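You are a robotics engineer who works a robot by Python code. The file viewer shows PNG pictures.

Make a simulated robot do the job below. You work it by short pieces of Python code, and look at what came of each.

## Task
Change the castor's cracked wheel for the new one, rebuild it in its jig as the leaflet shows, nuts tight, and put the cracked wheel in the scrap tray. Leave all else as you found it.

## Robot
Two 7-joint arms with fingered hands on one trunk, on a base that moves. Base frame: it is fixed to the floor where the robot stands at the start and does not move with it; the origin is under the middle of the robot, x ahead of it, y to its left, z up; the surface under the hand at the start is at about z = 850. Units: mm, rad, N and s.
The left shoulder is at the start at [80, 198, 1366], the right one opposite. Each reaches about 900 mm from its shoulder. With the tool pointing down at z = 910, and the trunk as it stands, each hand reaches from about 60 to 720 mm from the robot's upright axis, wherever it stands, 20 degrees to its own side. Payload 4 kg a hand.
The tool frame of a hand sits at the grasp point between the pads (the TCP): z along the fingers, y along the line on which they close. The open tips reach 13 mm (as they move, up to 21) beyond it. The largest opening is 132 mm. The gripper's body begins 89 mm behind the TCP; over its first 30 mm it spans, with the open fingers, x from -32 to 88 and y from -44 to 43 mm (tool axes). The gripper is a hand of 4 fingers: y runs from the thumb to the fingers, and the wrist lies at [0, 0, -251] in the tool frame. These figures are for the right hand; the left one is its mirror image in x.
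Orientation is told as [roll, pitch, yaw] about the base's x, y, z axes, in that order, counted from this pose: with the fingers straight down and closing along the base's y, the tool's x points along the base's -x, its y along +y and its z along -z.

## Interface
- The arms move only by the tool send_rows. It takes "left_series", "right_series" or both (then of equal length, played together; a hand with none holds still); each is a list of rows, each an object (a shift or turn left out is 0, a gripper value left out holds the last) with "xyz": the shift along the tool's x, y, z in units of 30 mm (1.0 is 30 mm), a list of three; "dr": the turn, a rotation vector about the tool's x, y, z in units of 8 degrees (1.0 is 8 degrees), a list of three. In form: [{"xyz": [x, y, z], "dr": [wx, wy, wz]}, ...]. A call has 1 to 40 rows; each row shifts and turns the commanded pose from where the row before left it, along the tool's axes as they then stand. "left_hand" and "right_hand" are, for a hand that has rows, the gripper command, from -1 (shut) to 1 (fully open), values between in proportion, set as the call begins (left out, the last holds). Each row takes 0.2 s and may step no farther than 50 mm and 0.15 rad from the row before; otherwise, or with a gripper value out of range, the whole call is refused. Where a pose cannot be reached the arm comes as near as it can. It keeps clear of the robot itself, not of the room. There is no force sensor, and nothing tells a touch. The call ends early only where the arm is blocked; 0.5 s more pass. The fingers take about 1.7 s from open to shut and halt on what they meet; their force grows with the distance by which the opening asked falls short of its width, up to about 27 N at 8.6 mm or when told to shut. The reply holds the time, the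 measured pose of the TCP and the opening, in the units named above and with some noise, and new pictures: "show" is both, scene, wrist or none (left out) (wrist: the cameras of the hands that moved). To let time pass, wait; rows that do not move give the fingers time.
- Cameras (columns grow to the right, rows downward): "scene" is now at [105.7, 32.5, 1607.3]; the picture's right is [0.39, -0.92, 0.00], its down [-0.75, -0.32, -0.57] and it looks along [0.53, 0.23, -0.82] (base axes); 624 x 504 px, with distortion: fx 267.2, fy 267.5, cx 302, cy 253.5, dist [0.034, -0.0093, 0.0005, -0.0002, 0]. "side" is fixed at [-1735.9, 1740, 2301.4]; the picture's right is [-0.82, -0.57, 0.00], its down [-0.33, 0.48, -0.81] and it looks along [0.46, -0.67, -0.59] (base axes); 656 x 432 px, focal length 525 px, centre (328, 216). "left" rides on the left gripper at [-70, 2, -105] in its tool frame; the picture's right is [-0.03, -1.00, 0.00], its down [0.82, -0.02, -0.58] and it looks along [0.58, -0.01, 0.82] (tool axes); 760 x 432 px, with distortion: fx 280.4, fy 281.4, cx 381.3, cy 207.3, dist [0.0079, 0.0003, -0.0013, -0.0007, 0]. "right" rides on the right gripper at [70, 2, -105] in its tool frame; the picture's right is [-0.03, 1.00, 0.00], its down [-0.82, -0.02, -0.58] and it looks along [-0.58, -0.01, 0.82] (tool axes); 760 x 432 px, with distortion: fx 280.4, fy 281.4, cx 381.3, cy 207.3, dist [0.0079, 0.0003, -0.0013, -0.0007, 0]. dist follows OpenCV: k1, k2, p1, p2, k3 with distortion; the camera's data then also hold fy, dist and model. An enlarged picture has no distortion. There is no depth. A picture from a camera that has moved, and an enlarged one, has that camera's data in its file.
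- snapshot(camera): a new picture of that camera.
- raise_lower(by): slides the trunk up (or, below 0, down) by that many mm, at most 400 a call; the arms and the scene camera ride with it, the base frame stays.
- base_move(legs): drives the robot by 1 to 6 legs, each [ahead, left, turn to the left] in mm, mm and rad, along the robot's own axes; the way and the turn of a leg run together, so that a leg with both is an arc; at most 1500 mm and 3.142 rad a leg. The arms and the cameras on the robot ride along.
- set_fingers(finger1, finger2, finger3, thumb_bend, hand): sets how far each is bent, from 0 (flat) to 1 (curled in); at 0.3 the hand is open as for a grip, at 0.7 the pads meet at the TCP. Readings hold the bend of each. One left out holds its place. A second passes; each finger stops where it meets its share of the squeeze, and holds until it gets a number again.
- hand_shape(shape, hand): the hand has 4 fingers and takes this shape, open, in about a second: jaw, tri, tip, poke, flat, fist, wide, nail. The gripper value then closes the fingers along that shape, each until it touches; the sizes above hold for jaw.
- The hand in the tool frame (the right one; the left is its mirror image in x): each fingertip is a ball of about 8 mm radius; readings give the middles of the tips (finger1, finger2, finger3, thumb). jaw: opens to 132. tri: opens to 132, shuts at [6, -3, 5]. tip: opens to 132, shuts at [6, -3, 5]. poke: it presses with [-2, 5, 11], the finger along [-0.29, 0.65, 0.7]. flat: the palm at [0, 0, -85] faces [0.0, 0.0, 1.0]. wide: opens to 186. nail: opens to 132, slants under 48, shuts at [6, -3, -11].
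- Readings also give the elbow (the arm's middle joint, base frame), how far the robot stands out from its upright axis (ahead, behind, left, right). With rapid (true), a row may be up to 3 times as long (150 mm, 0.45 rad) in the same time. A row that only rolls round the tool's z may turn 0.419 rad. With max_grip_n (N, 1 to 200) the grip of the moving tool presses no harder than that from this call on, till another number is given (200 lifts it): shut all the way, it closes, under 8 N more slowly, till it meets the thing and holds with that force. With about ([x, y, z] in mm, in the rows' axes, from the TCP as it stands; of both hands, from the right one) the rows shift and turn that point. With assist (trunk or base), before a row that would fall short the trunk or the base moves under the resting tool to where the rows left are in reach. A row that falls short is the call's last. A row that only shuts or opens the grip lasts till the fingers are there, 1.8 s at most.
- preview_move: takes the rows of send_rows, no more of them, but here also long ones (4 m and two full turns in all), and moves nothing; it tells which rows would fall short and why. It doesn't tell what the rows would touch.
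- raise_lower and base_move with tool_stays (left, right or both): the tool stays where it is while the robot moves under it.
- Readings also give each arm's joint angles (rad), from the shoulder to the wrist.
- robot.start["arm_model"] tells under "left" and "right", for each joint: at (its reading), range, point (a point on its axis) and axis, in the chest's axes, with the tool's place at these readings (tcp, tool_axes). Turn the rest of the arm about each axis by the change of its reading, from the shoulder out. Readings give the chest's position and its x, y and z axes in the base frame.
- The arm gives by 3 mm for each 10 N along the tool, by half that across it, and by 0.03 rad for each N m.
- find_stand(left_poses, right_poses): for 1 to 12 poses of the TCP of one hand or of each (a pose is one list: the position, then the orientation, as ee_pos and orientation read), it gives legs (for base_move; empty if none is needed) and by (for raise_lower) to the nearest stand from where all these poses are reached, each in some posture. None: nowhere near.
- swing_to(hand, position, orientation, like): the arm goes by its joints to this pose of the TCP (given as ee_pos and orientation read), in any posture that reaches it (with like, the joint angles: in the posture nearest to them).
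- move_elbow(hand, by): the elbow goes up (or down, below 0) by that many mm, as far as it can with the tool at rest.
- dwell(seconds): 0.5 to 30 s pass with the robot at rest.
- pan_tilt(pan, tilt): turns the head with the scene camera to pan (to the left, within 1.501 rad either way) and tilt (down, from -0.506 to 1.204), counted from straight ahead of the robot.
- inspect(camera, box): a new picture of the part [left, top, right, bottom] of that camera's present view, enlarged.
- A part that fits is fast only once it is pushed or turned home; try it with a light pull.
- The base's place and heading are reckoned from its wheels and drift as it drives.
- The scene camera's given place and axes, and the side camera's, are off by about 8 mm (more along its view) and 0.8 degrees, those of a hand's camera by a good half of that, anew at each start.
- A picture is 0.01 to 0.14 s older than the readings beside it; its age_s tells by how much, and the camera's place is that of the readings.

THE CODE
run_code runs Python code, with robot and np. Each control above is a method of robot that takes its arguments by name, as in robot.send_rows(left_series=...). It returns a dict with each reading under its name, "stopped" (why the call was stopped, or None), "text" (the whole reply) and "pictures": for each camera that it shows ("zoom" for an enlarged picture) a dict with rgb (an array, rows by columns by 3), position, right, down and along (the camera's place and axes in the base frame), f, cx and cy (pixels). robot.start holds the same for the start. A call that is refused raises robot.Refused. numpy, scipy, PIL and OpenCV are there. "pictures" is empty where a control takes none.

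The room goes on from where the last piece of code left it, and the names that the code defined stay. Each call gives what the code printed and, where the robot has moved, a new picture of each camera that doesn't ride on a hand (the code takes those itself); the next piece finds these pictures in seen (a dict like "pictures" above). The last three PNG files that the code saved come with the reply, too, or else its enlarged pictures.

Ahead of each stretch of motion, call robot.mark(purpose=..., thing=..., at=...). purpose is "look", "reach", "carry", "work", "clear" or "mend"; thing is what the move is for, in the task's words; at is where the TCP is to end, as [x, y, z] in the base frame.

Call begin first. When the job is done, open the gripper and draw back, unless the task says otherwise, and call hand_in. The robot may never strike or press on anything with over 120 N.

Request:
begin()

```text
The code runs in /workdir/runs/start0.
time_s: 0.0
left_ee_pos: [346.3, 423.6, 1032.3]
left_orientation: [-0.002, 0.001, 0.0]
left_grip_width: 132.0
left_shape: jaw
left_bend: [0.3, 0.3, 0.3, 0.3]
left_fingertips: [[-18.1, 73.6, 4.3], [17.5, 73.8, 5.1], [18.2, -74.6, 5.0], [-17.8, -74.9, 5.3]]
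left_joint angles: [0.709, -0.649, 1.663, 1.045, 1.848, 2.861, 2.71]
left_elbow: [126.3, 237.0, 1174.5]
right_ee_pos: [635.8, -13.6, 1094.5]
right_orientation: [-0.001, 0.0, 0.002]
right_grip_width: 132.2
right_shape: jaw
right_bend: [0.3, 0.3, 0.3, 0.3]
right_fingertips: [[18.6, 74.2, 5.0], [-17.6, 73.9, 5.0], [-17.9, -74.2, 5.4], [18.1, -74.1, 5.2]]
right_joint angles: [-0.321, 0.812, 0.501, 0.723, 1.934, 2.765, 0.684]
right_elbow: [358.5, -105.1, 1242.2]
trunk travel left (down, up): [-775.0, 65.0]
robot x, y, heading: [-2.7, 4.2, 0.001]
stands out: [697.0, 275.0, 507.0, 282.0]
chest position: [1.3, 1.4, 1365.0]
chest axes: [[1.0, 0.0, -0.0024], [0.0, 1.0, -0.001], [0.0024, 0.001, 1.0]]
head pan, tilt: [0.405, 0.958]
at 0 s; pictures: scene, side
```

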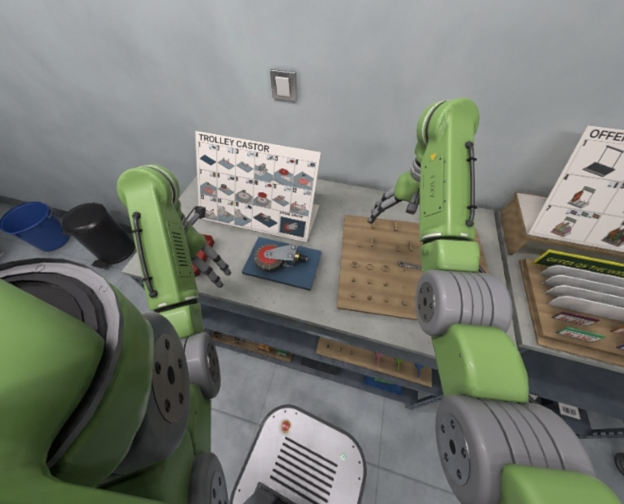

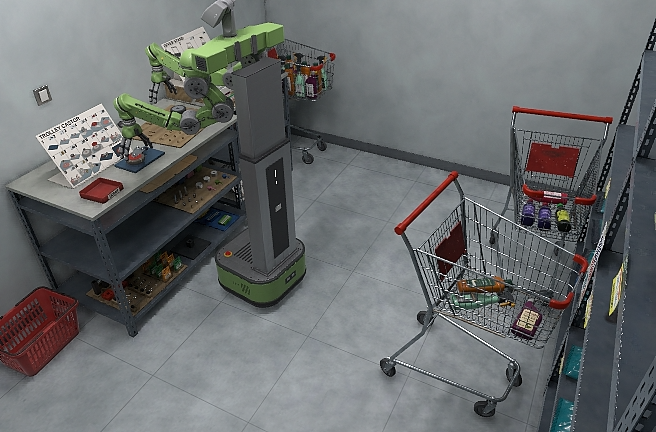

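```python
from PIL import Image
import os, json
print(os.getcwd())
def save(p,name):
    Image.fromarray(np.asarray(p['rgb']).astype(np.uint8)).save(name)
r=robot.inspect(camera='scene',box=[185,125,330,245]); z1=r['pictures']['zoom']; save(z1,'leaflet.png'); print(r['text'])
r=robot.inspect(camera='scene',box=[235,225,335,300]); z2=r['pictures']['zoom']; save(z2,'jig.png')
r=robot.inspect(camera='scene',box=[330,200,490,330]); z3=r['pictures']['zoom']; save(z3,'board.png')
print({k:v for k,v in z2.items() if k!='rgb'}, z2['rgb'].shape)
print(robot.start.keys())
print(robot.start['arm_model'])
```

```text
/workdir/runs/start0
4.22 times; it has an f, cx and cy of its own
{'position': array([ 105.7,   32.5, 1607.3]), 'right': array([ 0.3945, -0.9189,  0.    ]), 'down': array([-0.7533, -0.3234, -0.5726]), 'along': array([ 0.5262,  0.2259, -0.8198]), 'f': 1670.1, 'cx': 417.6, 'cy': 195.3, 'age_s': 0.096} (503, 624, 3)
dict_keys(['stopped', 'text', 'time_s', 'left_ee_pos', 'left_orientation', 'left_grip_width', 'left_shape', 'left_bend', 'left_fingertips', 'left_joint angles', 'left_elbow', 'right_ee_pos', 'right_orientation', 'right_grip_width', 'right_shape', 'right_bend', 'right_fingertips', 'right_joint angles', 'right_elbow', 'trunk travel left (down, up)', 'robot x, y, heading', 'stands out', 'chest position', 'chest axes', 'head pan, tilt', 'pictures', 'arm_model'])
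{'left': {'at': [0.7086, -0.64856, 1.66382, 1.04615, 1.84795, 2.86007, 2.70962], 'range': [[-1.8675, 1.8675], [-1.15192, 2.16421], [-0.45379, 1.65806], [0.03491, 2.56563], [-2.86234, 2.86234], [-2.86234, 2.86234], [-3.00197, 3.00197]], 'point': [[76.4, 196.0, 100.6], [76.7, 196.1, 0.5], [0.0, 130.2, -133.6], [122.9, 235.5, -191.1], [201.1, 302.6, -176.7], [339.9, 421.6, -78.5], [340.1, 421.7, -148.5]], 'axis': [[-0.0024, -0.001, 1.0], [0.6507, -0.7593, 0.0008], [0.6507, -0.7593, 0.0008], [0.6507, -0.7593, 0.0008], [-0.6687, -0.5736, -0.4732], [-0.7882, -0.363, 0.4969], [-0.0037, -0.001, 1.0]], 'slides': [False, False, False, False, False, False, False], 'tcp': [340.8, 421.8, -329.8], 'tool_axes': [[-1.0, 0.0, -0.0037], [0.0, 1.0, 0.001], [0.0037, 0.001, -1.0]]}, 'right': {'at': [-0.32079, 0.81193, 0.50126, 0.72274, 1.93435, 2.76478, 0.68452], 'range': [[-1.8675, 1.8675], [-1.15192, 2.16421], [-0.45379, 1.65806], [0.03491, 2.56563], [-2.86234, 2.86234], [-2.86234, 2.86234], [-3.00197, 3.00197]], 'point': [[76.4, -199.0, 100.2], [76.7, -198.9, 0.1], [192.6, -160.4, -115.1], [355.4, -106.3, -122.6], [453.6, -73.7, -110.8], [629.3, -15.3, -17.2], [629.6, -15.2, -87.2]], 'axis': [[0.0024, 0.001, -1.0], [0.3154, -0.949, -0.0002], [0.3154, -0.949, -0.0002], [0.3154, -0.949, -0.0002], [0.8471, 0.2814, 0.4508], [0.6728, 0.5482, -0.4969], [0.0041, 0.001, -1.0]], 'slides': [False, False, False, False, False, False, False], 'tcp': [630.3, -15.0, -268.6], 'tool_axes': [[-1.0, -0.0003, -0.0041], [-0.0003, 1.0, 0.001], [0.0041, 0.001, -1.0]]}}
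at 0 s; pictures: leaflet.png, jig.png, board.png
```

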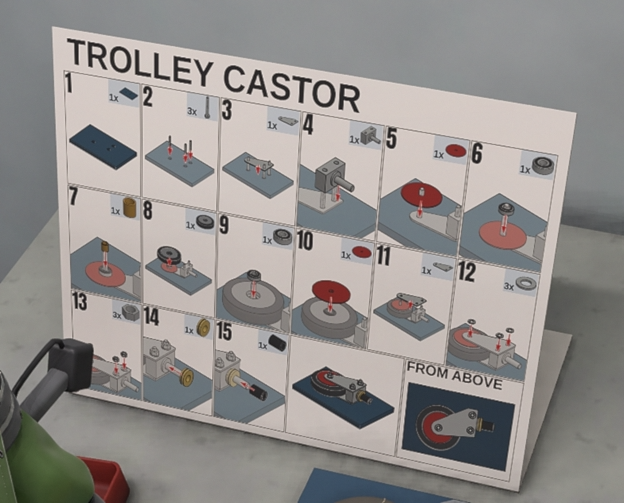

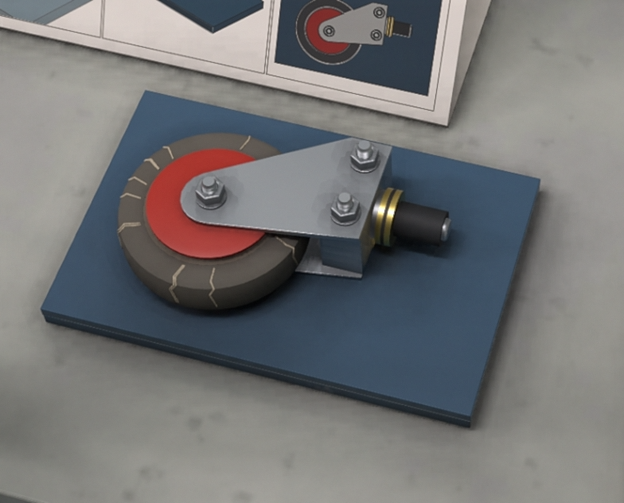

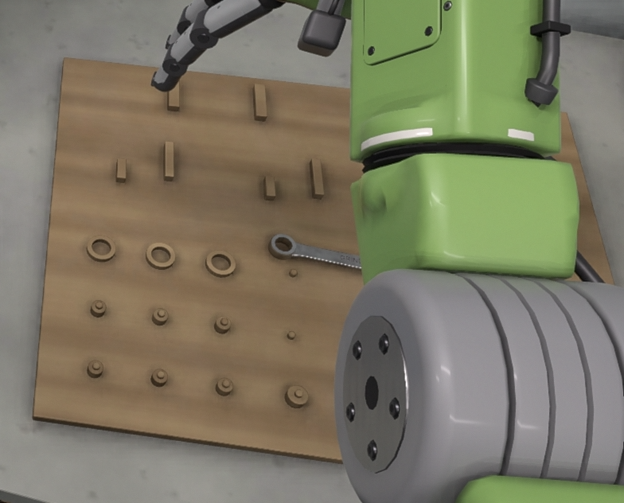

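```python
def zoom(cam,box,name=None):
    r=robot.inspect(camera=cam,box=list(map(int,box))); p=r['pictures']['zoom']
    if name: save(p,name)
    return p
a=zoom('scene',[192,140,262,196],'l1.png')
b=zoom('scene',[250,150,325,210],'l2.png')
c=zoom('scene',[192,175,262,231],'l3.png')
```

```text
at 0 s; pictures: l1.png, l2.png, l3.png
```

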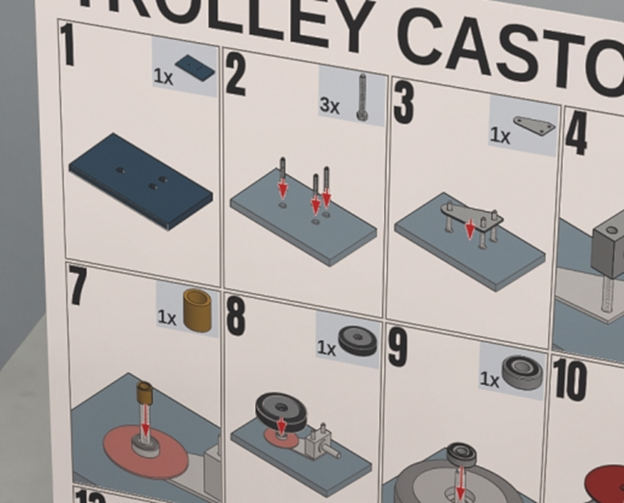

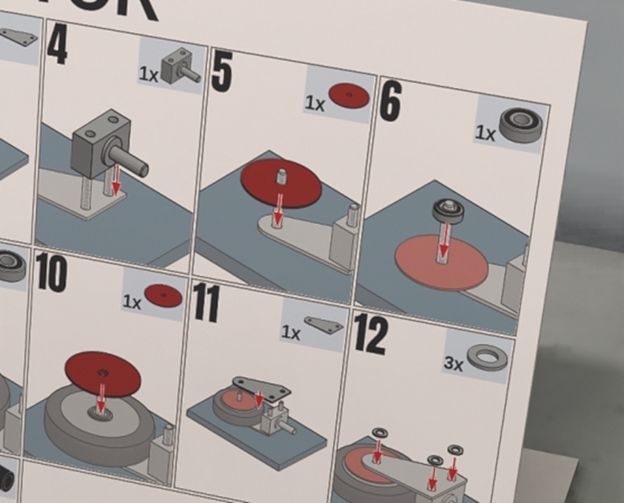

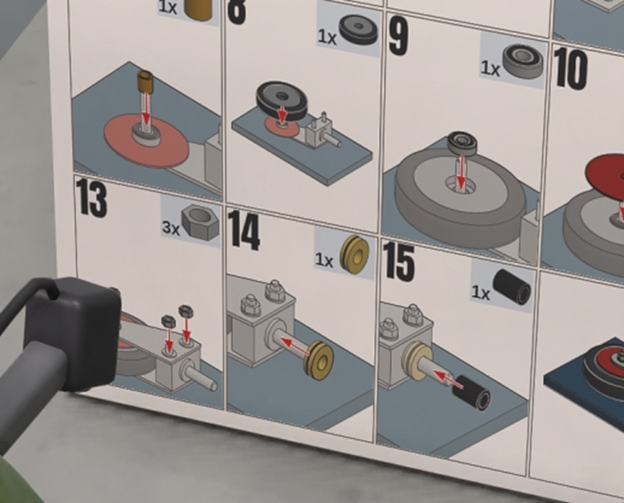

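```python
def snap(cam,name=None):
    r=robot.snapshot(camera=cam); p=r['pictures'][cam]
    if name: save(p,name)
    return p
L0=snap('left','left0.png'); R0=snap('right','right0.png')
d=zoom('scene',[250,185,320,241],'l4.png')
print({k:v for k,v in L0.items() if k!='rgb'})
print({k:v for k,v in R0.items() if k!='rgb'})
```

```text
{'position': array([ 416.9,  425.9, 1137.8]), 'right': array([ 0.0255, -0.9997,  0.0021]), 'down': array([-0.8151, -0.0196,  0.5789]), 'along': array([-0.5787, -0.0163, -0.8154]), 'f': 280.4, 'cx': 381.3, 'cy': 207.3, 'fy': 281.4, 'dist': array([ 0.0079,  0.0003, -0.0013, -0.0007,  0.    ]), 'model': 'radial', 'age_s': 0.078}
{'position': array([ 567.6,  -11.9, 1199.4]), 'right': array([ 0.0242,  0.9997, -0.0013]), 'down': array([ 0.8173, -0.0189,  0.5759]), 'along': array([ 0.5757, -0.0151, -0.8175]), 'f': 280.4, 'cx': 381.3, 'cy': 207.3, 'fy': 281.4, 'dist': array([ 0.0079,  0.0003, -0.0013, -0.0007,  0.    ]), 'model': 'radial', 'age_s': 0.079}
at 0 s; pictures: left0.png, right0.png, l4.png
```

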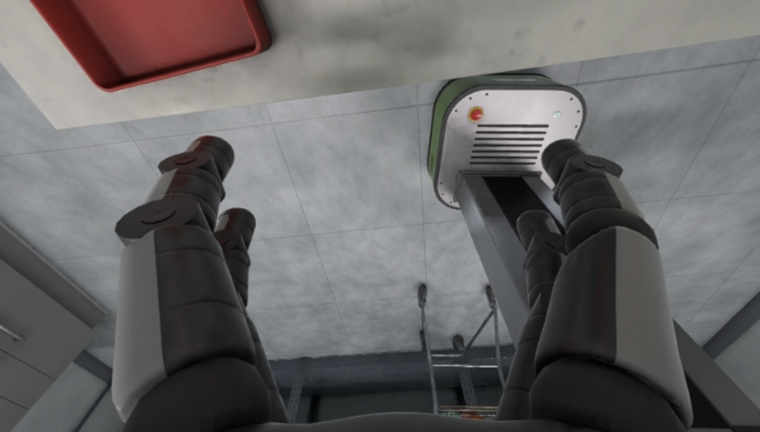

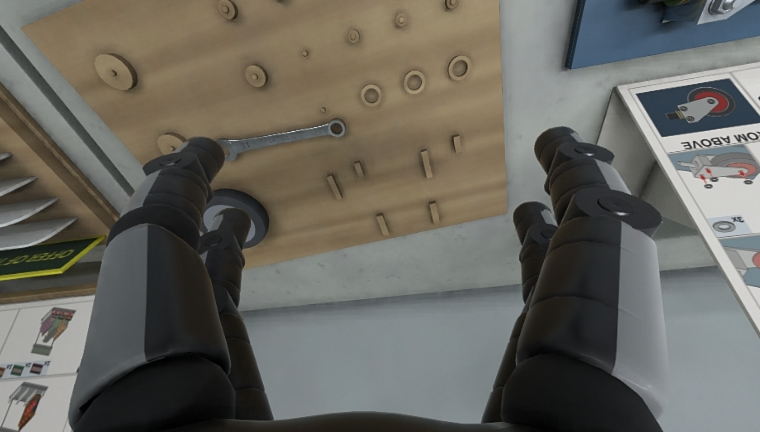

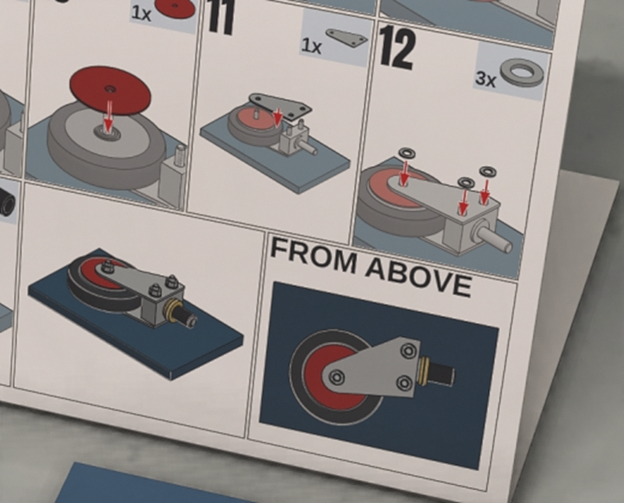

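```python
zA=zoom('right',[180,80,380,200],'a.png')
zB=zoom('right',[290,0,520,130],'b.png')
zC=zoom('right',[60,0,300,160],'c.png')
```

```text
at 0 s; pictures: a.png, b.png, c.png
```

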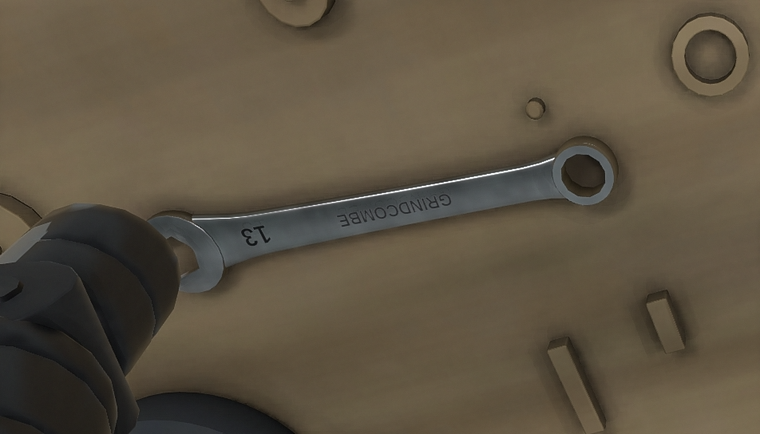

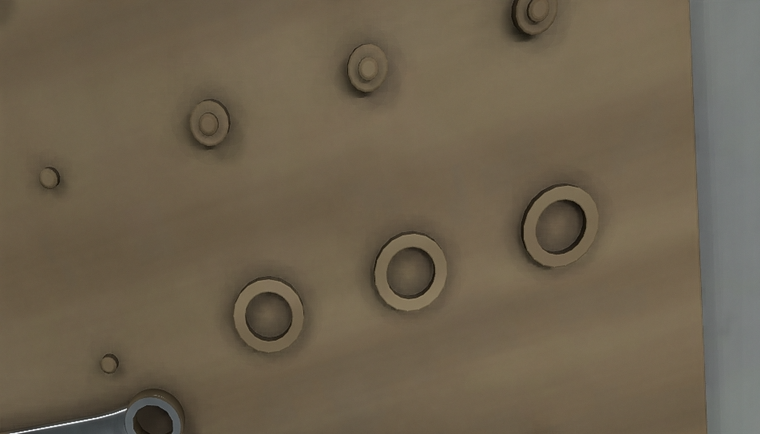

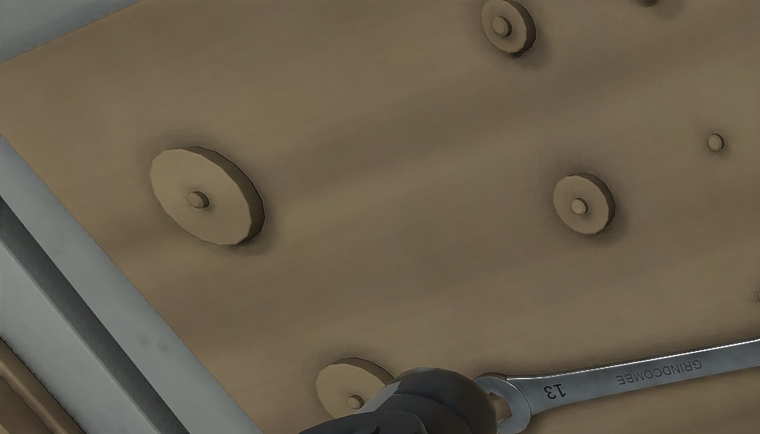

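```python
zJ=zoom('scene',[250,235,312,285],'a.png')
zS=zoom('side',[60,110,220,215],'b.png')
zW=zoom('right',[170,160,310,260],'c.png')
S0=snap('scene'); 
print({k:v for k,v in zJ.items() if k!='rgb'})
print({k:v for k,v in S0.items() if k!='rgb'})
```

```text
{'position': array([ 105.7,   32.5, 1607.3]), 'right': array([ 0.3945, -0.9189,  0.    ]), 'down': array([-0.7533, -0.3234, -0.5726]), 'along': array([ 0.5262,  0.2259, -0.8198]), 'f': 2688.3, 'cx': 522.9, 'cy': 186.2, 'age_s': 0.096}
{'position': array([ 105.7,   32.5, 1607.3]), 'right': array([ 0.3945, -0.9189,  0.    ]), 'down': array([-0.7533, -0.3234, -0.5726]), 'along': array([ 0.5262,  0.2259, -0.8198]), 'f': 267.2, 'cx': 302.0, 'cy': 253.5, 'fy': 267.5, 'dist': array([ 0.034 , -0.0093,  0.0005, -0.0002,  0.    ]), 'model': 'radial', 'age_s': 0.096}
at 0 s; pictures: a.png, b.png, c.png
```

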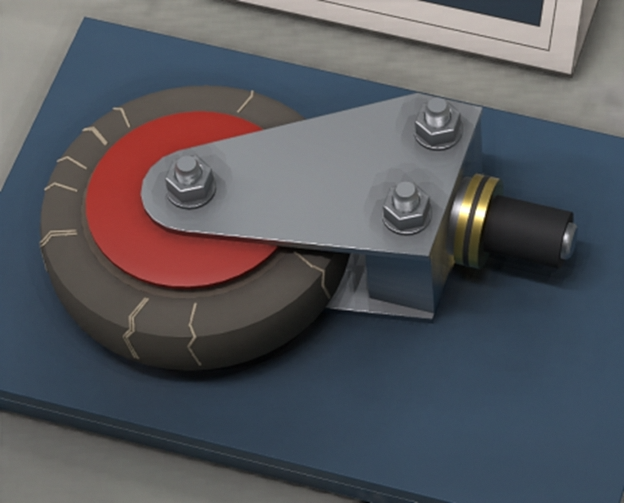

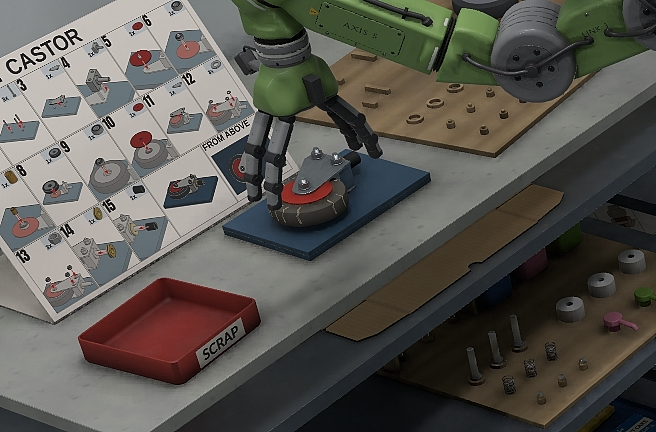

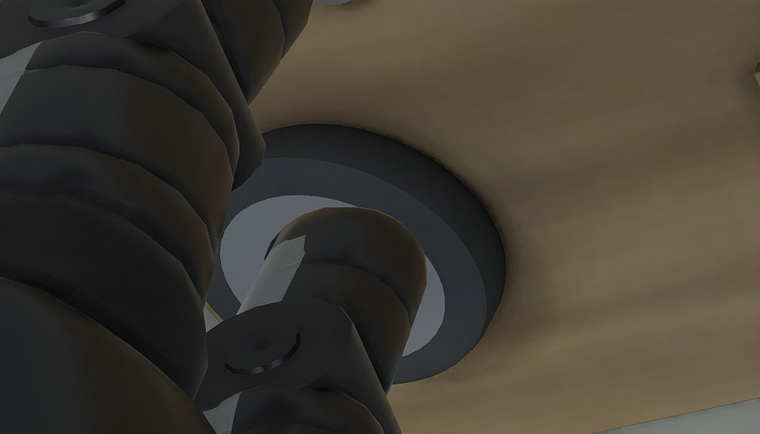

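```python
import cv2
from scipy.spatial.transform import Rotation as Rot
from scipy.optimize import least_squares
np.set_printoptions(precision=2,suppress=True,linewidth=160)
R0m=np.diag([-1.,1,-1])
def Rori(o): return Rot.from_euler('xyz',o).as_matrix()@R0m
def oriR(R): return Rot.from_matrix(R@R0m).as_euler('xyz')
def camR(p): 
    M=np.array([p['right'],p['down'],p['along']],float).T
    U,S,Vt=np.linalg.svd(M); return U@Vt
def Kd(p):
    K=np.array([[p['f'],0,p['cx']],[0,p.get('fy',p['f']),p['cy']],[0,0,1.]])
    d=np.array(p['dist'],float) if 'dist' in p else np.zeros(5)
    return K,d
def ray(p,uv):
    K,d=Kd(p)
    n=cv2.undistortPoints(np.array(uv,float).reshape(-1,1,2),K,d).reshape(-1,2)
    v=np.c_[n,np.ones(len(n))]@camR(p).T
    v/=np.linalg.norm(v,axis=1)[:,None]
    return np.array(p['position'],float),v
def onz(p,uv,z):
    o,v=ray(p,uv); P=o+v*((z-o[2])/v[:,2])[:,None]
    return P[0] if np.ndim(uv)==1 else P
def proj(p,P):
    K,d=Kd(p); P=np.array(P,float)
    Q=(P.reshape(-1,3)-p['position'])@camR(p)
    uv=cv2.projectPoints(Q,np.zeros(3),np.zeros(3),K,d)[0].reshape(-1,2)
    return uv[0] if P.ndim==1 else uv
def tri(obs):
    A=np.zeros((3,3));b=np.zeros(3);rs=[]
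    for p,uv in obs:
        o,v=ray(p,uv);v=v[0];M=np.eye(3)-np.outer(v,v);A+=M;b+=M@o;rs.append((M,o))
    X=np.linalg.solve(A,b)
    return X,np.array([np.linalg.norm(M@(X-o)) for M,o in rs])
print('axle bolt',tri([(zJ,(187,163)),(zS,(303,179))]))
print('near bolt',tri([(zJ,(405,191)),(zS,(335,155))]))
print('far bolt',tri([(zJ,(436,106)),(zS,(316,149))]))
for n,a,b in [('jig near-left',(41,310),(309,254)),('jig near-right',(472,417),(431,173)),('jig far-left',(146,91),(223,227))]:
    print(n,tri([(z2,a),(zS,b)]))
print('jig far right',tri([(z2,(540,179)),(R0,(567,67))]))
for n,a,b in [('ring1',(101,247),(459,67)),('ring2',(160,254),(414,81)),('ring3',(220,262),(371,95)),('spanner ring',(283,243),(337,128)),('board far-left',(65,58),(507,214))]:
    print(n,tri([(z3,a),(R0,b)]))
print('leaf TL',tri([(z1,(52,27)),(robot.start['pictures']['side'],(35,136))]))
print('leaf TR',tri([(z1,(577,113)),(robot.start['pictures']['side'],(103,103))]))
print('leaf BR',tri([(z2,(447,125)),(R0,(617,86))]))
print('tray',onz(zS,[(78,338),(160,277),(260,300),(182,361)],875))
print('wheel',onz(R0,(230,218),885))
```

```text
axle bolt (array([502.1 , 314.19, 931.64]), array([4.38, 4.38]))
near bolt (array([519.32, 248.41, 931.52]), array([4.16, 4.16]))
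far bolt (array([551.78, 252.71, 932.49]), array([4.2, 4.2]))
jig near-left (array([429.5 , 378.68, 875.84]), array([4.8, 4.8]))
jig near-right (array([457.27, 153.37, 880.33]), array([5.17, 5.17]))
jig far-left (array([575.44, 397.78, 876.35]), array([4.62, 4.62]))
jig far right (array([622.31, 183.  , 864.02]), array([3.64, 3.64]))
ring1 (array([620.27,  66.97, 857.53]), array([5.16, 5.16]))
ring2 (array([634.62,  18.55, 854.13]), array([4.95, 4.95]))
ring3 (array([651.41, -31.43, 846.09]), array([4.69, 4.69]))
spanner ring (array([691.96, -77.41, 844.98]), array([4.89, 4.89]))
board far-left (array([805.13, 158.2 , 875.87]), array([5.43, 5.43]))
leaf TL (array([ 721.9 ,  669.99, 1120.66]), array([1.29, 1.29]))
leaf TR (array([ 761.56,  254.53, 1130.78]), array([3.17, 3.17]))
leaf BR (array([642.28, 246.59, 859.55]), array([5.79, 5.79]))
tray [[494.66 661.74 875.  ]
 [532.17 519.92 875.  ]
 [385.05 483.32 875.  ]
 [350.23 621.78 875.  ]]
wheel [ 802.59 -230.83  885.  ]
at 0 s; pictures: none, as the robot has not moved
```

```python
SD=robot.start['pictures']['side']
print('estop',tri([(S0,(286,426)),(L0,(476,114))]))
print('edge L',onz(L0,[(57,128),(400,84),(760,38)],850))
print('edge S',onz(S0,[(124,270),(250,305),(340,332),(432,358)],850))
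print('base front',onz(S0,[(286,405),(320,417),(350,434),(366,462),(262,425)],250))
print('board',onz(z3,[(33,418),(65,58)],858),onz(R0,[(507,214),(22,28)],858))
zs=zoom('side',[0,150,330,370],'a.png')
zs2=zoom('scene',[180,280,460,504],'b.png')
```

```text
estop (array([138.52, 115.08, 224.47]), array([6.83, 6.83]))
edge L [[304.28 758.15 850.  ]
 [357.36 405.84 850.  ]
 [400.64  93.29 850.  ]]
edge S [[ 301.73  750.56  850.  ]
 [ 354.16  311.19  850.  ]
 [ 383.31   33.38  850.  ]
 [ 415.08 -215.5   850.  ]]
base front [[ 201.75  150.39  250.  ]
 [ 219.32   -3.18  250.  ]
 [ 213.39 -139.23  250.  ]
 [ 151.9  -223.95  250.  ]
 [  95.95  212.82  250.  ]]
board [[445.54  64.82 858.  ]
 [815.02 158.74 858.  ]] [[ 824.92  171.64  858.  ]
 [ 578.32 -377.63  858.  ]]
at 0 s; pictures: a.png, b.png
```

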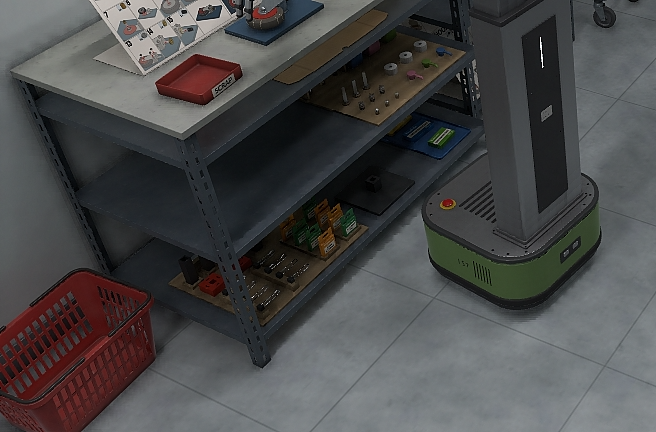

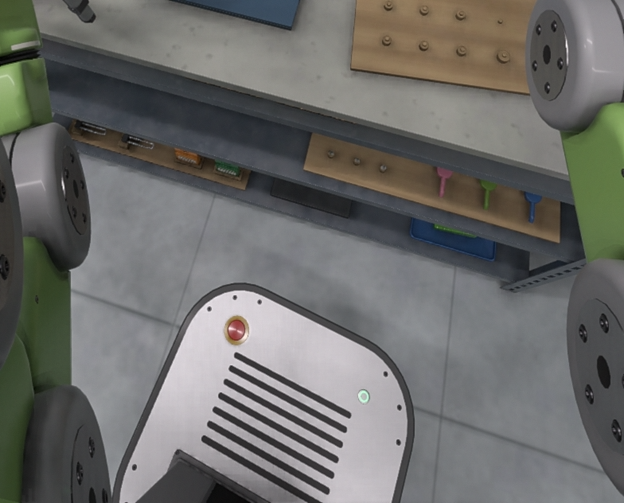

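```python
AM=robot.start['arm_model']
def fk(hand,q,pts=False):
    m=AM[hand]; R=np.eye(3); t=np.zeros(3); P=[]
    for i in range(7):
        a=np.array(m['axis'][i]);a=a/np.linalg.norm(a); p=np.array(m['point'][i])
        P.append(R@p+t)
        Ri=Rot.from_rotvec(a*(q[i]-m['at'][i])).as_matrix()
        t=R@(p-Ri@p)+t; R=R@Ri
    T=R@np.array(m['tcp'])+t; A=R@np.array(m['tool_axes']).T
    return (T,A,np.array(P)) if pts else (T,A)
def ik(hand,pos,Rm,q0):
    lo,hi=np.array(AM[hand]['range']).T
    def f(q):
        T,A=fk(hand,q)
        return np.r_[T-pos,200*Rot.from_matrix(A@Rm.T).as_rotvec(),0.5*(q-q0)]
    s=least_squares(f,np.clip(q0,lo+1e-3,hi-1e-3),bounds=(lo,hi),max_nfev=60)
    return s.x,np.linalg.norm(s.fun[:6])
def Rz(a): return Rot.from_euler('z',a).as_matrix()
pts={'axle':(502,314,925),'far':(552,253,925),'near':(519,248,925),'span':(705,-150,870),'newwheel':(800,-235,880),'ped':(490,20,870),'disc':(620,-330,870),'bars':(740,60,870),'sp_axle':(420,330,925)}
for st in [(100,0,0.0,1300),(100,20,0.13,1300),(100,60,0.13,1270),(110,30,0.13,1250)]:
    out=[]
    for n,p in pts.items():
        pc=Rz(-st[2])@(np.array(p)-[st[0],st[1],st[3]])
        q,e=ik('right',pc,Rori([0,0,0]),np.array(AM['right']['at']))
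        sh=np.array([76.5,-199,0]); w=pc+[0,0,251]
        out.append((n,round(e,1),round(np.linalg.norm(w-sh))))
    print(st,out)
r=robot.find_stand(right_poses=[list(map(float,p))+[0,0,0] for p in pts.values()],left_poses=[[502,314,900,0,0,0],[440,570,900,0,0,0]])
print(r['text'])
```

```text
(100, 0, 0.0, 1300) [('axle', np.float64(0.0), 620), ('far', np.float64(0.0), 601), ('near', np.float64(0.0), 577), ('span', np.float64(0.0), 560), ('newwheel', np.float64(0.1), 647), ('ped', np.float64(0.0), 422), ('disc', np.float64(0.0), 496), ('bars', np.float64(0.0), 645), ('sp_axle', np.float64(0.0), 595)]
(100, 20, 0.13, 1300) [('axle', np.float64(0.0), 581), ('far', np.float64(0.0), 561), ('near', np.float64(0.0), 537), ('span', np.float64(0.0), 535), ('newwheel', np.float64(0.0), 625), ('ped', np.float64(0.0), 388), ('disc', np.float64(0.0), 483), ('bars', np.float64(0.0), 611), ('sp_axle', np.float64(0.0), 557)]
(100, 60, 0.13, 1270) [('axle', np.float64(0.0), 542), ('far', np.float64(0.0), 526), ('near', np.float64(0.0), 500), ('span', np.float64(0.0), 525), ('newwheel', np.float64(0.0), 624), ('ped', np.float64(0.0), 356), ('disc', np.float64(0.0), 488), ('bars', np.float64(0.0), 589), ('sp_axle', np.float64(0.0), 515)]
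(110, 30, 0.13, 1250) [('axle', np.float64(0.0), 559), ('far', np.float64(0.0), 538), ('near', np.float64(0.0), 514), ('span', np.float64(0.0), 510), ('newwheel', np.float64(0.0), 605), ('ped', np.float64(0.0), 354), ('disc', np.float64(0.0), 462), ('bars', np.float64(0.0), 586), ('sp_axle', np.float64(0.0), 535)]
legs: [[75.0, 0.0, 0.0], [0.0, 0.0, 0.524]]
by: -100.0
at 0 s; pictures: scene, side
```

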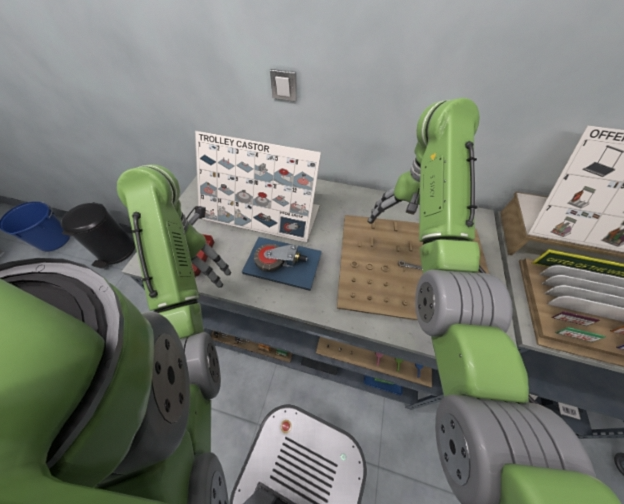

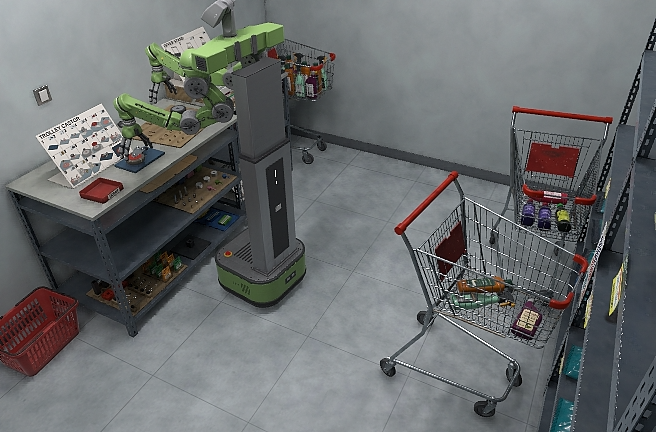

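```python
LAST={}
def upd(r):
    for k,v in r.items():
        if k not in('pictures','text'): LAST[k]=v
    return r
def brief(r,h='right'):
    print('t',r.get('time_s'),'stop',r.get('stopped'),h,r.get(h+'_ee_pos'),r.get(h+'_orientation'),'w',r.get(h+'_grip_width'),'q',r.get(h+'_joint angles'))
robot.mark(purpose='reach',thing='spanner',at=[705,-150,870])
r=upd(robot.base_move(legs=[[100,42,0.15]],tool_stays='right')); print(r['text'])
```

```text
time_s: 3.0
left_ee_pos: [372.6, 520.2, 1034.8]
left_orientation: [-0.001, 0.002, 0.158]
left_grip_width: 132.0
left_shape: jaw
left_bend: [0.3, 0.3, 0.3, 0.3]
left_fingertips: [[-18.1, 73.6, 4.3], [17.5, 73.8, 5.1], [18.2, -74.6, 5.0], [-17.8, -74.9, 5.3]]
left_joint angles: [0.709, -0.646, 1.665, 1.04, 1.847, 2.862, 2.709]
left_elbow: [185.1, 300.4, 1173.2]
right_ee_pos: [636.7, -11.2, 1092.9]
right_orientation: [0.004, 0.0, 0.008]
right_grip_width: 132.2
right_shape: jaw
right_bend: [0.3, 0.3, 0.3, 0.3]
right_fingertips: [[18.6, 74.2, 5.0], [-17.6, 73.9, 5.0], [-17.9, -74.2, 5.4], [18.1, -74.1, 5.2]]
right_joint angles: [-0.12, -0.058, 1.621, 0.506, 1.833, 2.88, 0.531]
right_elbow: [359.5, -90.4, 1233.2]
trunk travel left (down, up): [-775.0, 65.0]
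robot x, y, heading: [96.4, 46.7, 0.158]
stands out: [580.0, 275.0, 507.0, 275.0]
chest position: [100.2, 48.0, 1366.1]
chest axes: [[0.9876, 0.1569, -0.0017], [-0.1569, 0.9876, -0.0002], [0.0016, 0.0005, 1.0]]
head pan, tilt: [0.405, 0.958]
at 3 s; pictures: scene, side
```

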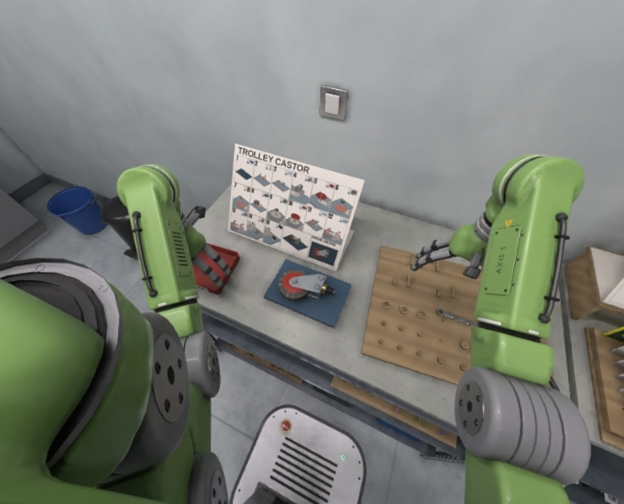

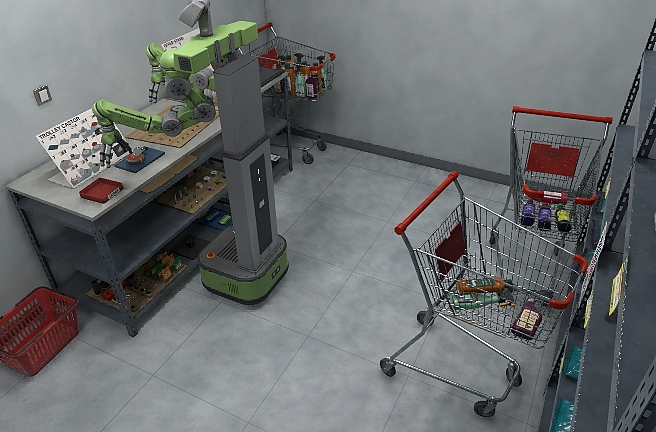

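```python
for i in range(4):
    r=robot.snapshot(camera='right'); p=r['pictures']['right']
    print(r.keys() if i==0 else '', r.get('right_ee_pos'), r.get('right_orientation'), p['position'],p['along'],p['right'])
print(r['text'])
R1=p; save(R1,'a.png')
S1=snap('scene')
zoom('scene',[350,230,500,390],'b.png');
```

```text
dict_keys(['stopped', 'text', 'taken', 'pictures']) None None [ 568.6  -11.2 1198.5] [ 0.58 -0.01 -0.82] [0.02 1.   0.01]
 None None [ 568.6  -11.2 1198.5] [ 0.58 -0.01 -0.82] [0.02 1.   0.01]
 None None [ 568.6  -11.2 1198.5] [ 0.58 -0.01 -0.82] [0.02 1.   0.01]
 None None [ 568.6  -11.2 1198.5] [ 0.58 -0.01 -0.82] [0.02 1.   0.01]
taken
at 3 s; pictures: a.png, b.png
```

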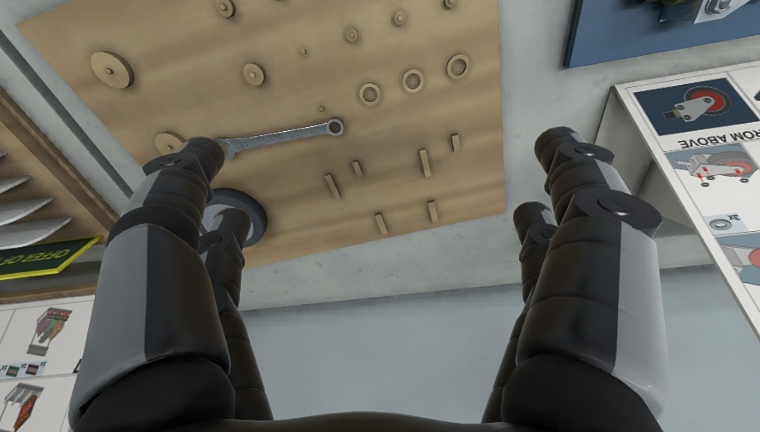

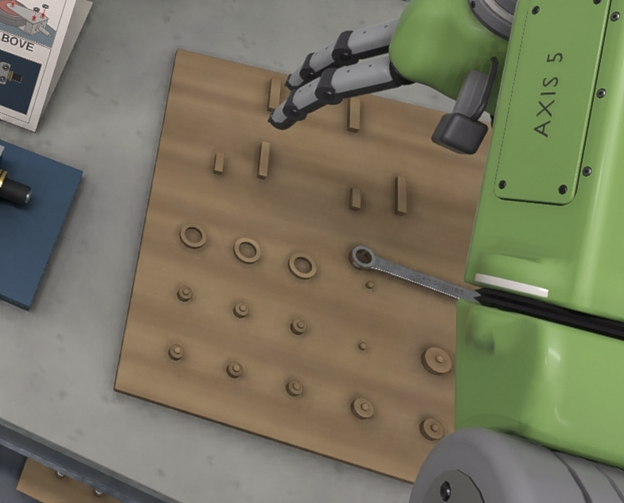

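```python
import time
t0=time.time()
VIEWS={}
def mosaic(name,cam='right',nx=4,ny=4,box=None):
    full=snap(cam); H,W=full['rgb'].shape[:2]
    if box is None: box=[0,0,W,H]
    xs=np.linspace(box[0],box[2],nx+1); ys=np.linspace(box[1],box[3],ny+1); tiles=[]
    for i in range(nx):
        for j in range(ny):
            b=[max(0,xs[i]-8),max(0,ys[j]-5),min(W,xs[i+1]+8),min(H,ys[j+1]+5)]
            tiles.append(zoom(cam,b))
    VIEWS[name]=dict(full=full,tiles=tiles,read=dict(LAST),cam=cam)
    return VIEWS[name]
v=mosaic('v1',nx=4,ny=3,box=[0,0,760,324])
print(time.time()-t0,[round(t['f']) for t in v['tiles']])
save(v['tiles'][3],'a.png')
```

```text
9.963470697402954 [1083, 1040, 1040, 1041, 1037, 1035, 1039, 1037, 1036, 1082, 1037, 1037]
at 3 s; pictures: a.png
```

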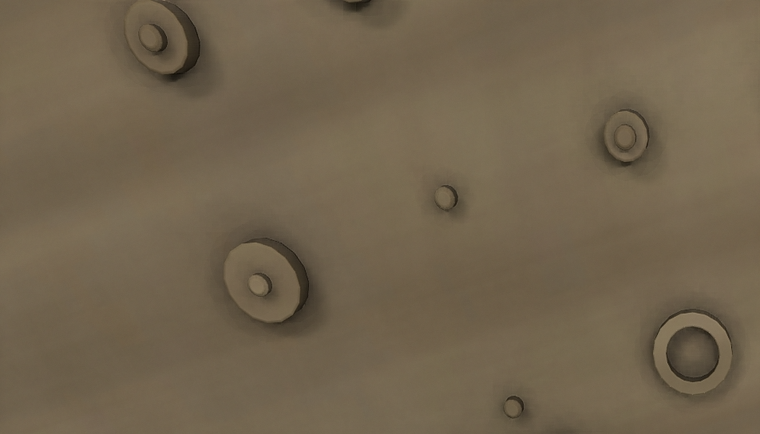

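```python
r=upd(robot.raise_lower(by=-100,tool_stays='left')); print(r['text'])
v=mosaic('v2',nx=4,ny=3,box=[0,0,760,324]); save(v['full'],'a.png')
print(v['full']['position'],v['full']['along'],v['full']['right'])
```

```text
time_s: 3.5
left_ee_pos: [373.8, 521.4, 1032.6]
left_orientation: [-0.001, 0.002, 0.158]
left_grip_width: 132.0
left_shape: jaw
left_bend: [0.3, 0.3, 0.3, 0.3]
left_fingertips: [[-18.1, 73.6, 4.3], [17.5, 73.8, 5.1], [18.2, -74.6, 5.0], [-17.8, -74.9, 5.3]]
left_joint angles: [0.709, -0.642, 1.66, 1.04, 1.847, 2.861, 2.71]
left_elbow: [185.1, 300.4, 1173.2]
left hand out of reach, approached as far as the arm can: row 1
right_ee_pos: [637.7, -9.4, 1093.3]
right_orientation: [0.004, 0.0, 0.008]
right_grip_width: 132.2
right_shape: jaw
right_bend: [0.3, 0.3, 0.3, 0.3]
right_fingertips: [[18.6, 74.2, 5.0], [-17.6, 73.9, 5.0], [-17.9, -74.2, 5.4], [18.1, -74.1, 5.2]]
right_joint angles: [-0.12, -0.056, 1.614, 0.508, 1.834, 2.88, 0.532]
right_elbow: [360.2, -93.4, 1231.2]
trunk travel left (down, up): [-774.0, 66.0]
robot x, y, heading: [96.3, 46.6, 0.158]
stands out: [581.0, 275.0, 507.0, 275.0]
chest position: [100.3, 48.5, 1366.1]
chest axes: [[0.9876, 0.1569, -0.0019], [-0.1569, 0.9876, -0.0006], [0.0018, 0.0009, 1.0]]
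head pan, tilt: [0.405, 0.958]
[ 568.4  -10.2 1199.1] [ 0.58 -0.01 -0.82] [0.02 1.   0.  ]
at 4 s; pictures: scene, side, a.png
```

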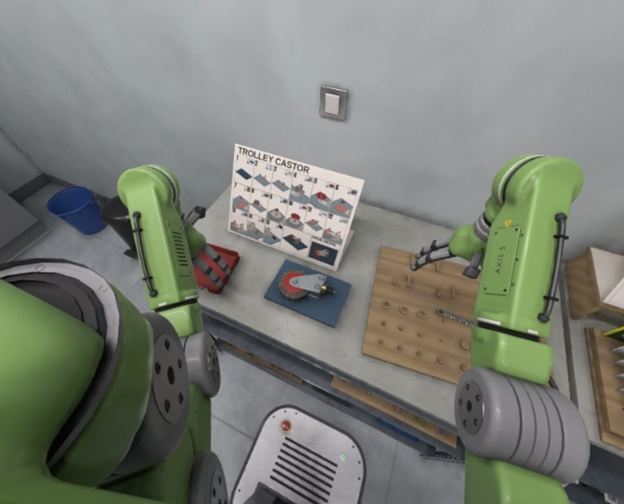

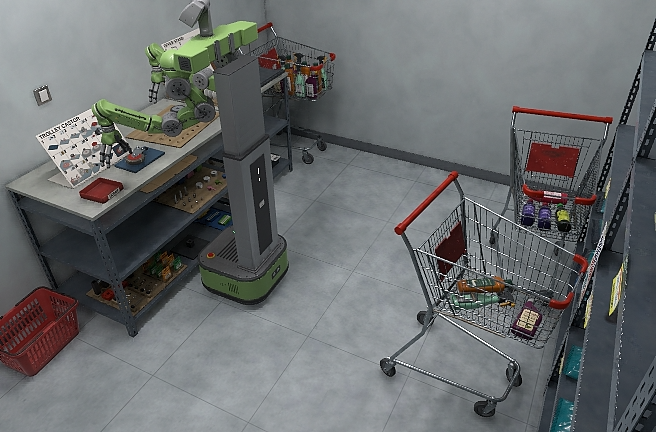

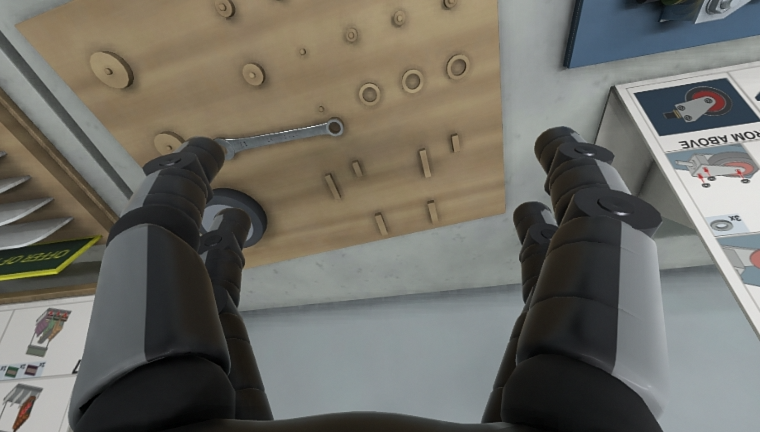

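```python
def chest(): 
    return np.array(LAST['chest position']),np.array(LAST['chest axes']).T
def ikb(hand,pos,Rm,q0,cz=None):
    c,A=chest(); c=c.copy()
    if cz is not None: c[2]=cz
    return ik(hand,A.T@(np.array(pos,float)-c),A.T@Rm,np.array(q0))
q0=np.array([-0.12,0.3,1.0,0.6,1.8,2.6,0.5])
tests={'axle925':(502,314,925),'axle1000':(502,314,1000),'ped870':(490,20,870),'ped970':(490,20,970),'pedR970':(530,-110,970),'wheel':(800,-235,880),'wheelup':(800,-235,960),'span':(715,-170,870),'sp_A':(420,260,925),'sp_Aup':(420,260,970),'bars':(740,60,870)}
for cz in [1366,1330,1300,1270]:
    o=[]
    for n,p in tests.items():
        q,e=ikb('right',p,Rori([0,0,0.3]),q0,cz); o.append('%s %.0f'%(n,e))
    print(cz,o)
# noise of camera pose: compare v1,v2
for k in [0,3,6,9,7]:
    a=VIEWS['v1']['tiles'][k]; b=VIEWS['v2']['tiles'][k]
    ga=cv2.cvtColor(a['rgb'],cv2.COLOR_RGB2GRAY).astype(np.float32); gb=cv2.cvtColor(b['rgb'],cv2.COLOR_RGB2GRAY).astype(np.float32)
    sh,_=cv2.phaseCorrelate(cv2.GaussianBlur(ga,(0,0),1.5),cv2.GaussianBlur(gb,(0,0),1.5),cv2.createHanningWindow(ga.shape[::-1],cv2.CV_32F))
    P=onz(a,(380,216),860)
    print(k,np.round(sh,2),proj(b,P)-[380,216])
print(VIEWS['v1']['full']['along'].tolist(),VIEWS['v2']['full']['along'].tolist(),VIEWS['v1']['full']['right'].tolist(),VIEWS['v2']['full']['right'].tolist())
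```

```text
1366 ['axle925 0', 'axle1000 0', 'ped870 0', 'ped970 0', 'pedR970 0', 'wheel 0', 'wheelup 0', 'span 0', 'sp_A 0', 'sp_Aup 0', 'bars 0']
1330 ['axle925 0', 'axle1000 0', 'ped870 0', 'ped970 0', 'pedR970 0', 'wheel 0', 'wheelup 0', 'span 0', 'sp_A 0', 'sp_Aup 0', 'bars 0']
1300 ['axle925 0', 'axle1000 0', 'ped870 0', 'ped970 5', 'pedR970 5', 'wheel 0', 'wheelup 0', 'span 0', 'sp_A 0', 'sp_Aup 0', 'bars 0']
1270 ['axle925 0', 'axle1000 0', 'ped870 0', 'ped970 22', 'pedR970 22', 'wheel 0', 'wheelup 0', 'span 0', 'sp_A 0', 'sp_Aup 0', 'bars 0']
0 [-2.66  0.68] [ 0.47 -0.27]
3 [-1.53  0.67] [-1.32  1.14]
6 [-0.27  0.89] [-3.09  2.58]
9 [2.92 1.15] [-4.95  4.13]
7 [-0.17  0.4 ] [-2.98  1.58]
[0.5784, -0.0068, -0.8157] [0.5776, -0.0069, -0.8163] [0.0189, 0.9998, 0.005] [0.0172, 0.9998, 0.0038]
at 4 s; pictures: none, as the robot has not moved
```

```python
v1=VIEWS['v1']['full']
print(onz(v1,[(335,126),(229,150)],868))
CMD={'right':[np.array([637.,-10.6,1093.3]),Rori([0.004,0,0.008])],'left':[np.array([373.2,520.8,1033.5]),Rori([-0.001,0.002,0.158])]}
LOG=[]
def rows_from(p,R,poses):
    rows=[]
    for P,Q in poses:
        rows.append({'xyz':(R.T@(P-p)/30).tolist(),'dr':(Rot.from_matrix(R.T@Q).as_rotvec()/np.radians(8)).tolist()})
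        p,R=P,Q
    return rows
def interp(p,R,P,Q,step=40,astep=0.13,n=None,ease=True,dyaw=None):
    rv=Rot.from_matrix(Q@R.T).as_rotvec()
    d=np.linalg.norm(P-p); a=np.linalg.norm(rv)
    if n is None:
        m=max(d/step,a/astep); n=max(1,int(np.ceil(m)))
        if ease and n>=3: n+=1
    else: ease=False
    w=np.ones(n)
    if ease and n>=4: w[0]=w[-1]=0.5
    s=np.cumsum(w)/w.sum()
    return [(p+(P-p)*t,Rot.from_rotvec(rv*t).as_matrix()@R) for t in s]
def play(hand,poses,grip=None,show='none',**kw):
    r=None
    for i in range(0,len(poses),40):
        ch=poses[i:i+40]
        a={hand+'_series':rows_from(*CMD[hand],ch)}
        if grip is not None and i==0: a[hand+'_hand']=float(grip)
        if show!='none': a['show']=show
        r=upd(robot.send_rows(**a,**kw))
        CMD[hand]=[ch[-1][0].copy(),ch[-1][1].copy()]
        e=np.array(r[hand+'_ee_pos'])-CMD[hand][0]; er=Rot.from_matrix(Rori(r[hand+'_orientation'])@CMD[hand][1].T).as_rotvec()
        LOG.append(dict(hand=hand,cmd=[CMD[hand][0].copy(),CMD[hand][1].copy()],read={k:v for k,v in r.items() if k not in('pictures','text')}))
        odd=[l for l in r['text'].split('\n') if ':' not in l or 'row' in l or 'block' in l]
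        print('t %.1f'%r['time_s'],hand,np.array(r[hand+'_ee_pos']),'err',e,'rot(mrad)',np.round(er*1000),'w',r[hand+'_grip_width'],'cz',r['chest position'][2],'q',r[hand+'_joint angles'],r['stopped'] or '',odd or '')
        if r['stopped']: print(r['text']); break
    return r
def goto(hand,P=None,yaw=None,R=None,grip=None,step=40,astep=0.13,n=None,**kw):
    p,R0_=CMD[hand]
    P=p if P is None else np.array(P,float)
    Q=R if R is not None else (R0_ if yaw is None else Rori([0,0,yaw]))
    return play(hand,interp(p,R0_,P,Q,step,astep,n),grip=grip,**kw)
p,R=CMD['right']
ps=interp(p,R,np.array([715,-170,950.]),Rori([0,0,1.94]))
r=robot.preview_move(right_series=rows_from(p,R,ps)); print(len(ps),r['text'])
```

```text
[[ 682.96  -67.08  868.  ]
 [ 711.02 -203.32  868.  ]]
16 every row is in reach
right fingertips at the last pose, as now bent (base frame): [[652.0, -214.0, 945.0], [639.0, -181.0, 945.0], [777.0, -128.0, 946.0], [790.0, -161.0, 946.0]]
at 4 s; pictures: scene, side
```

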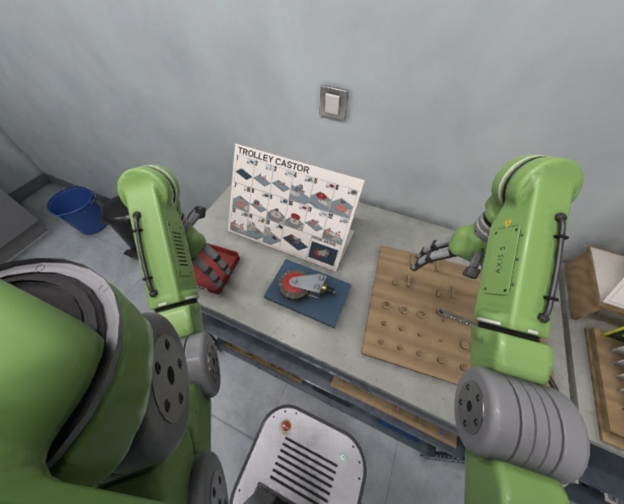

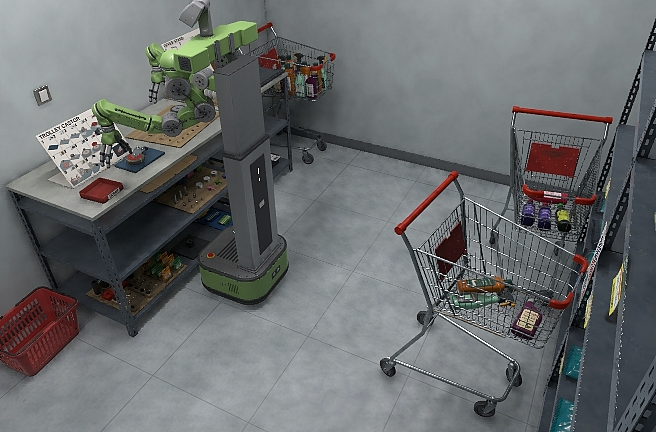

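```python
robot.mark(purpose='reach',thing='spanner',at=[701,-155,868])
r=goto('right',[655,-75,1020],yaw=0.65)
v=mosaic('v3',nx=4,ny=4); save(v['full'],'a.png')
r=goto('right',[683,-130,975],yaw=1.3)
v=mosaic('v4',nx=4,ny=4); save(v['full'],'b.png')
```

```text
t 5.7 right [ 653.3  -75.4 1020. ] err [-1.7 -0.4  0. ] rot(mrad) [ 1. -1.  1.] w 132.2 cz 1366.1 q [0.028, -0.119, 1.445, 0.623, 2.126, 2.543, 0.031]  
t 7.6 right [ 681.4 -131.2  975.3] err [-1.6 -1.2  0.3] rot(mrad) [ 3.  4. -2.] w 132.2 cz 1366.1 q [0.152, -0.019, 1.321, 0.513, 2.307, 2.295, -0.559]
at 8 s; pictures: scene, side, a.png, b.png
```

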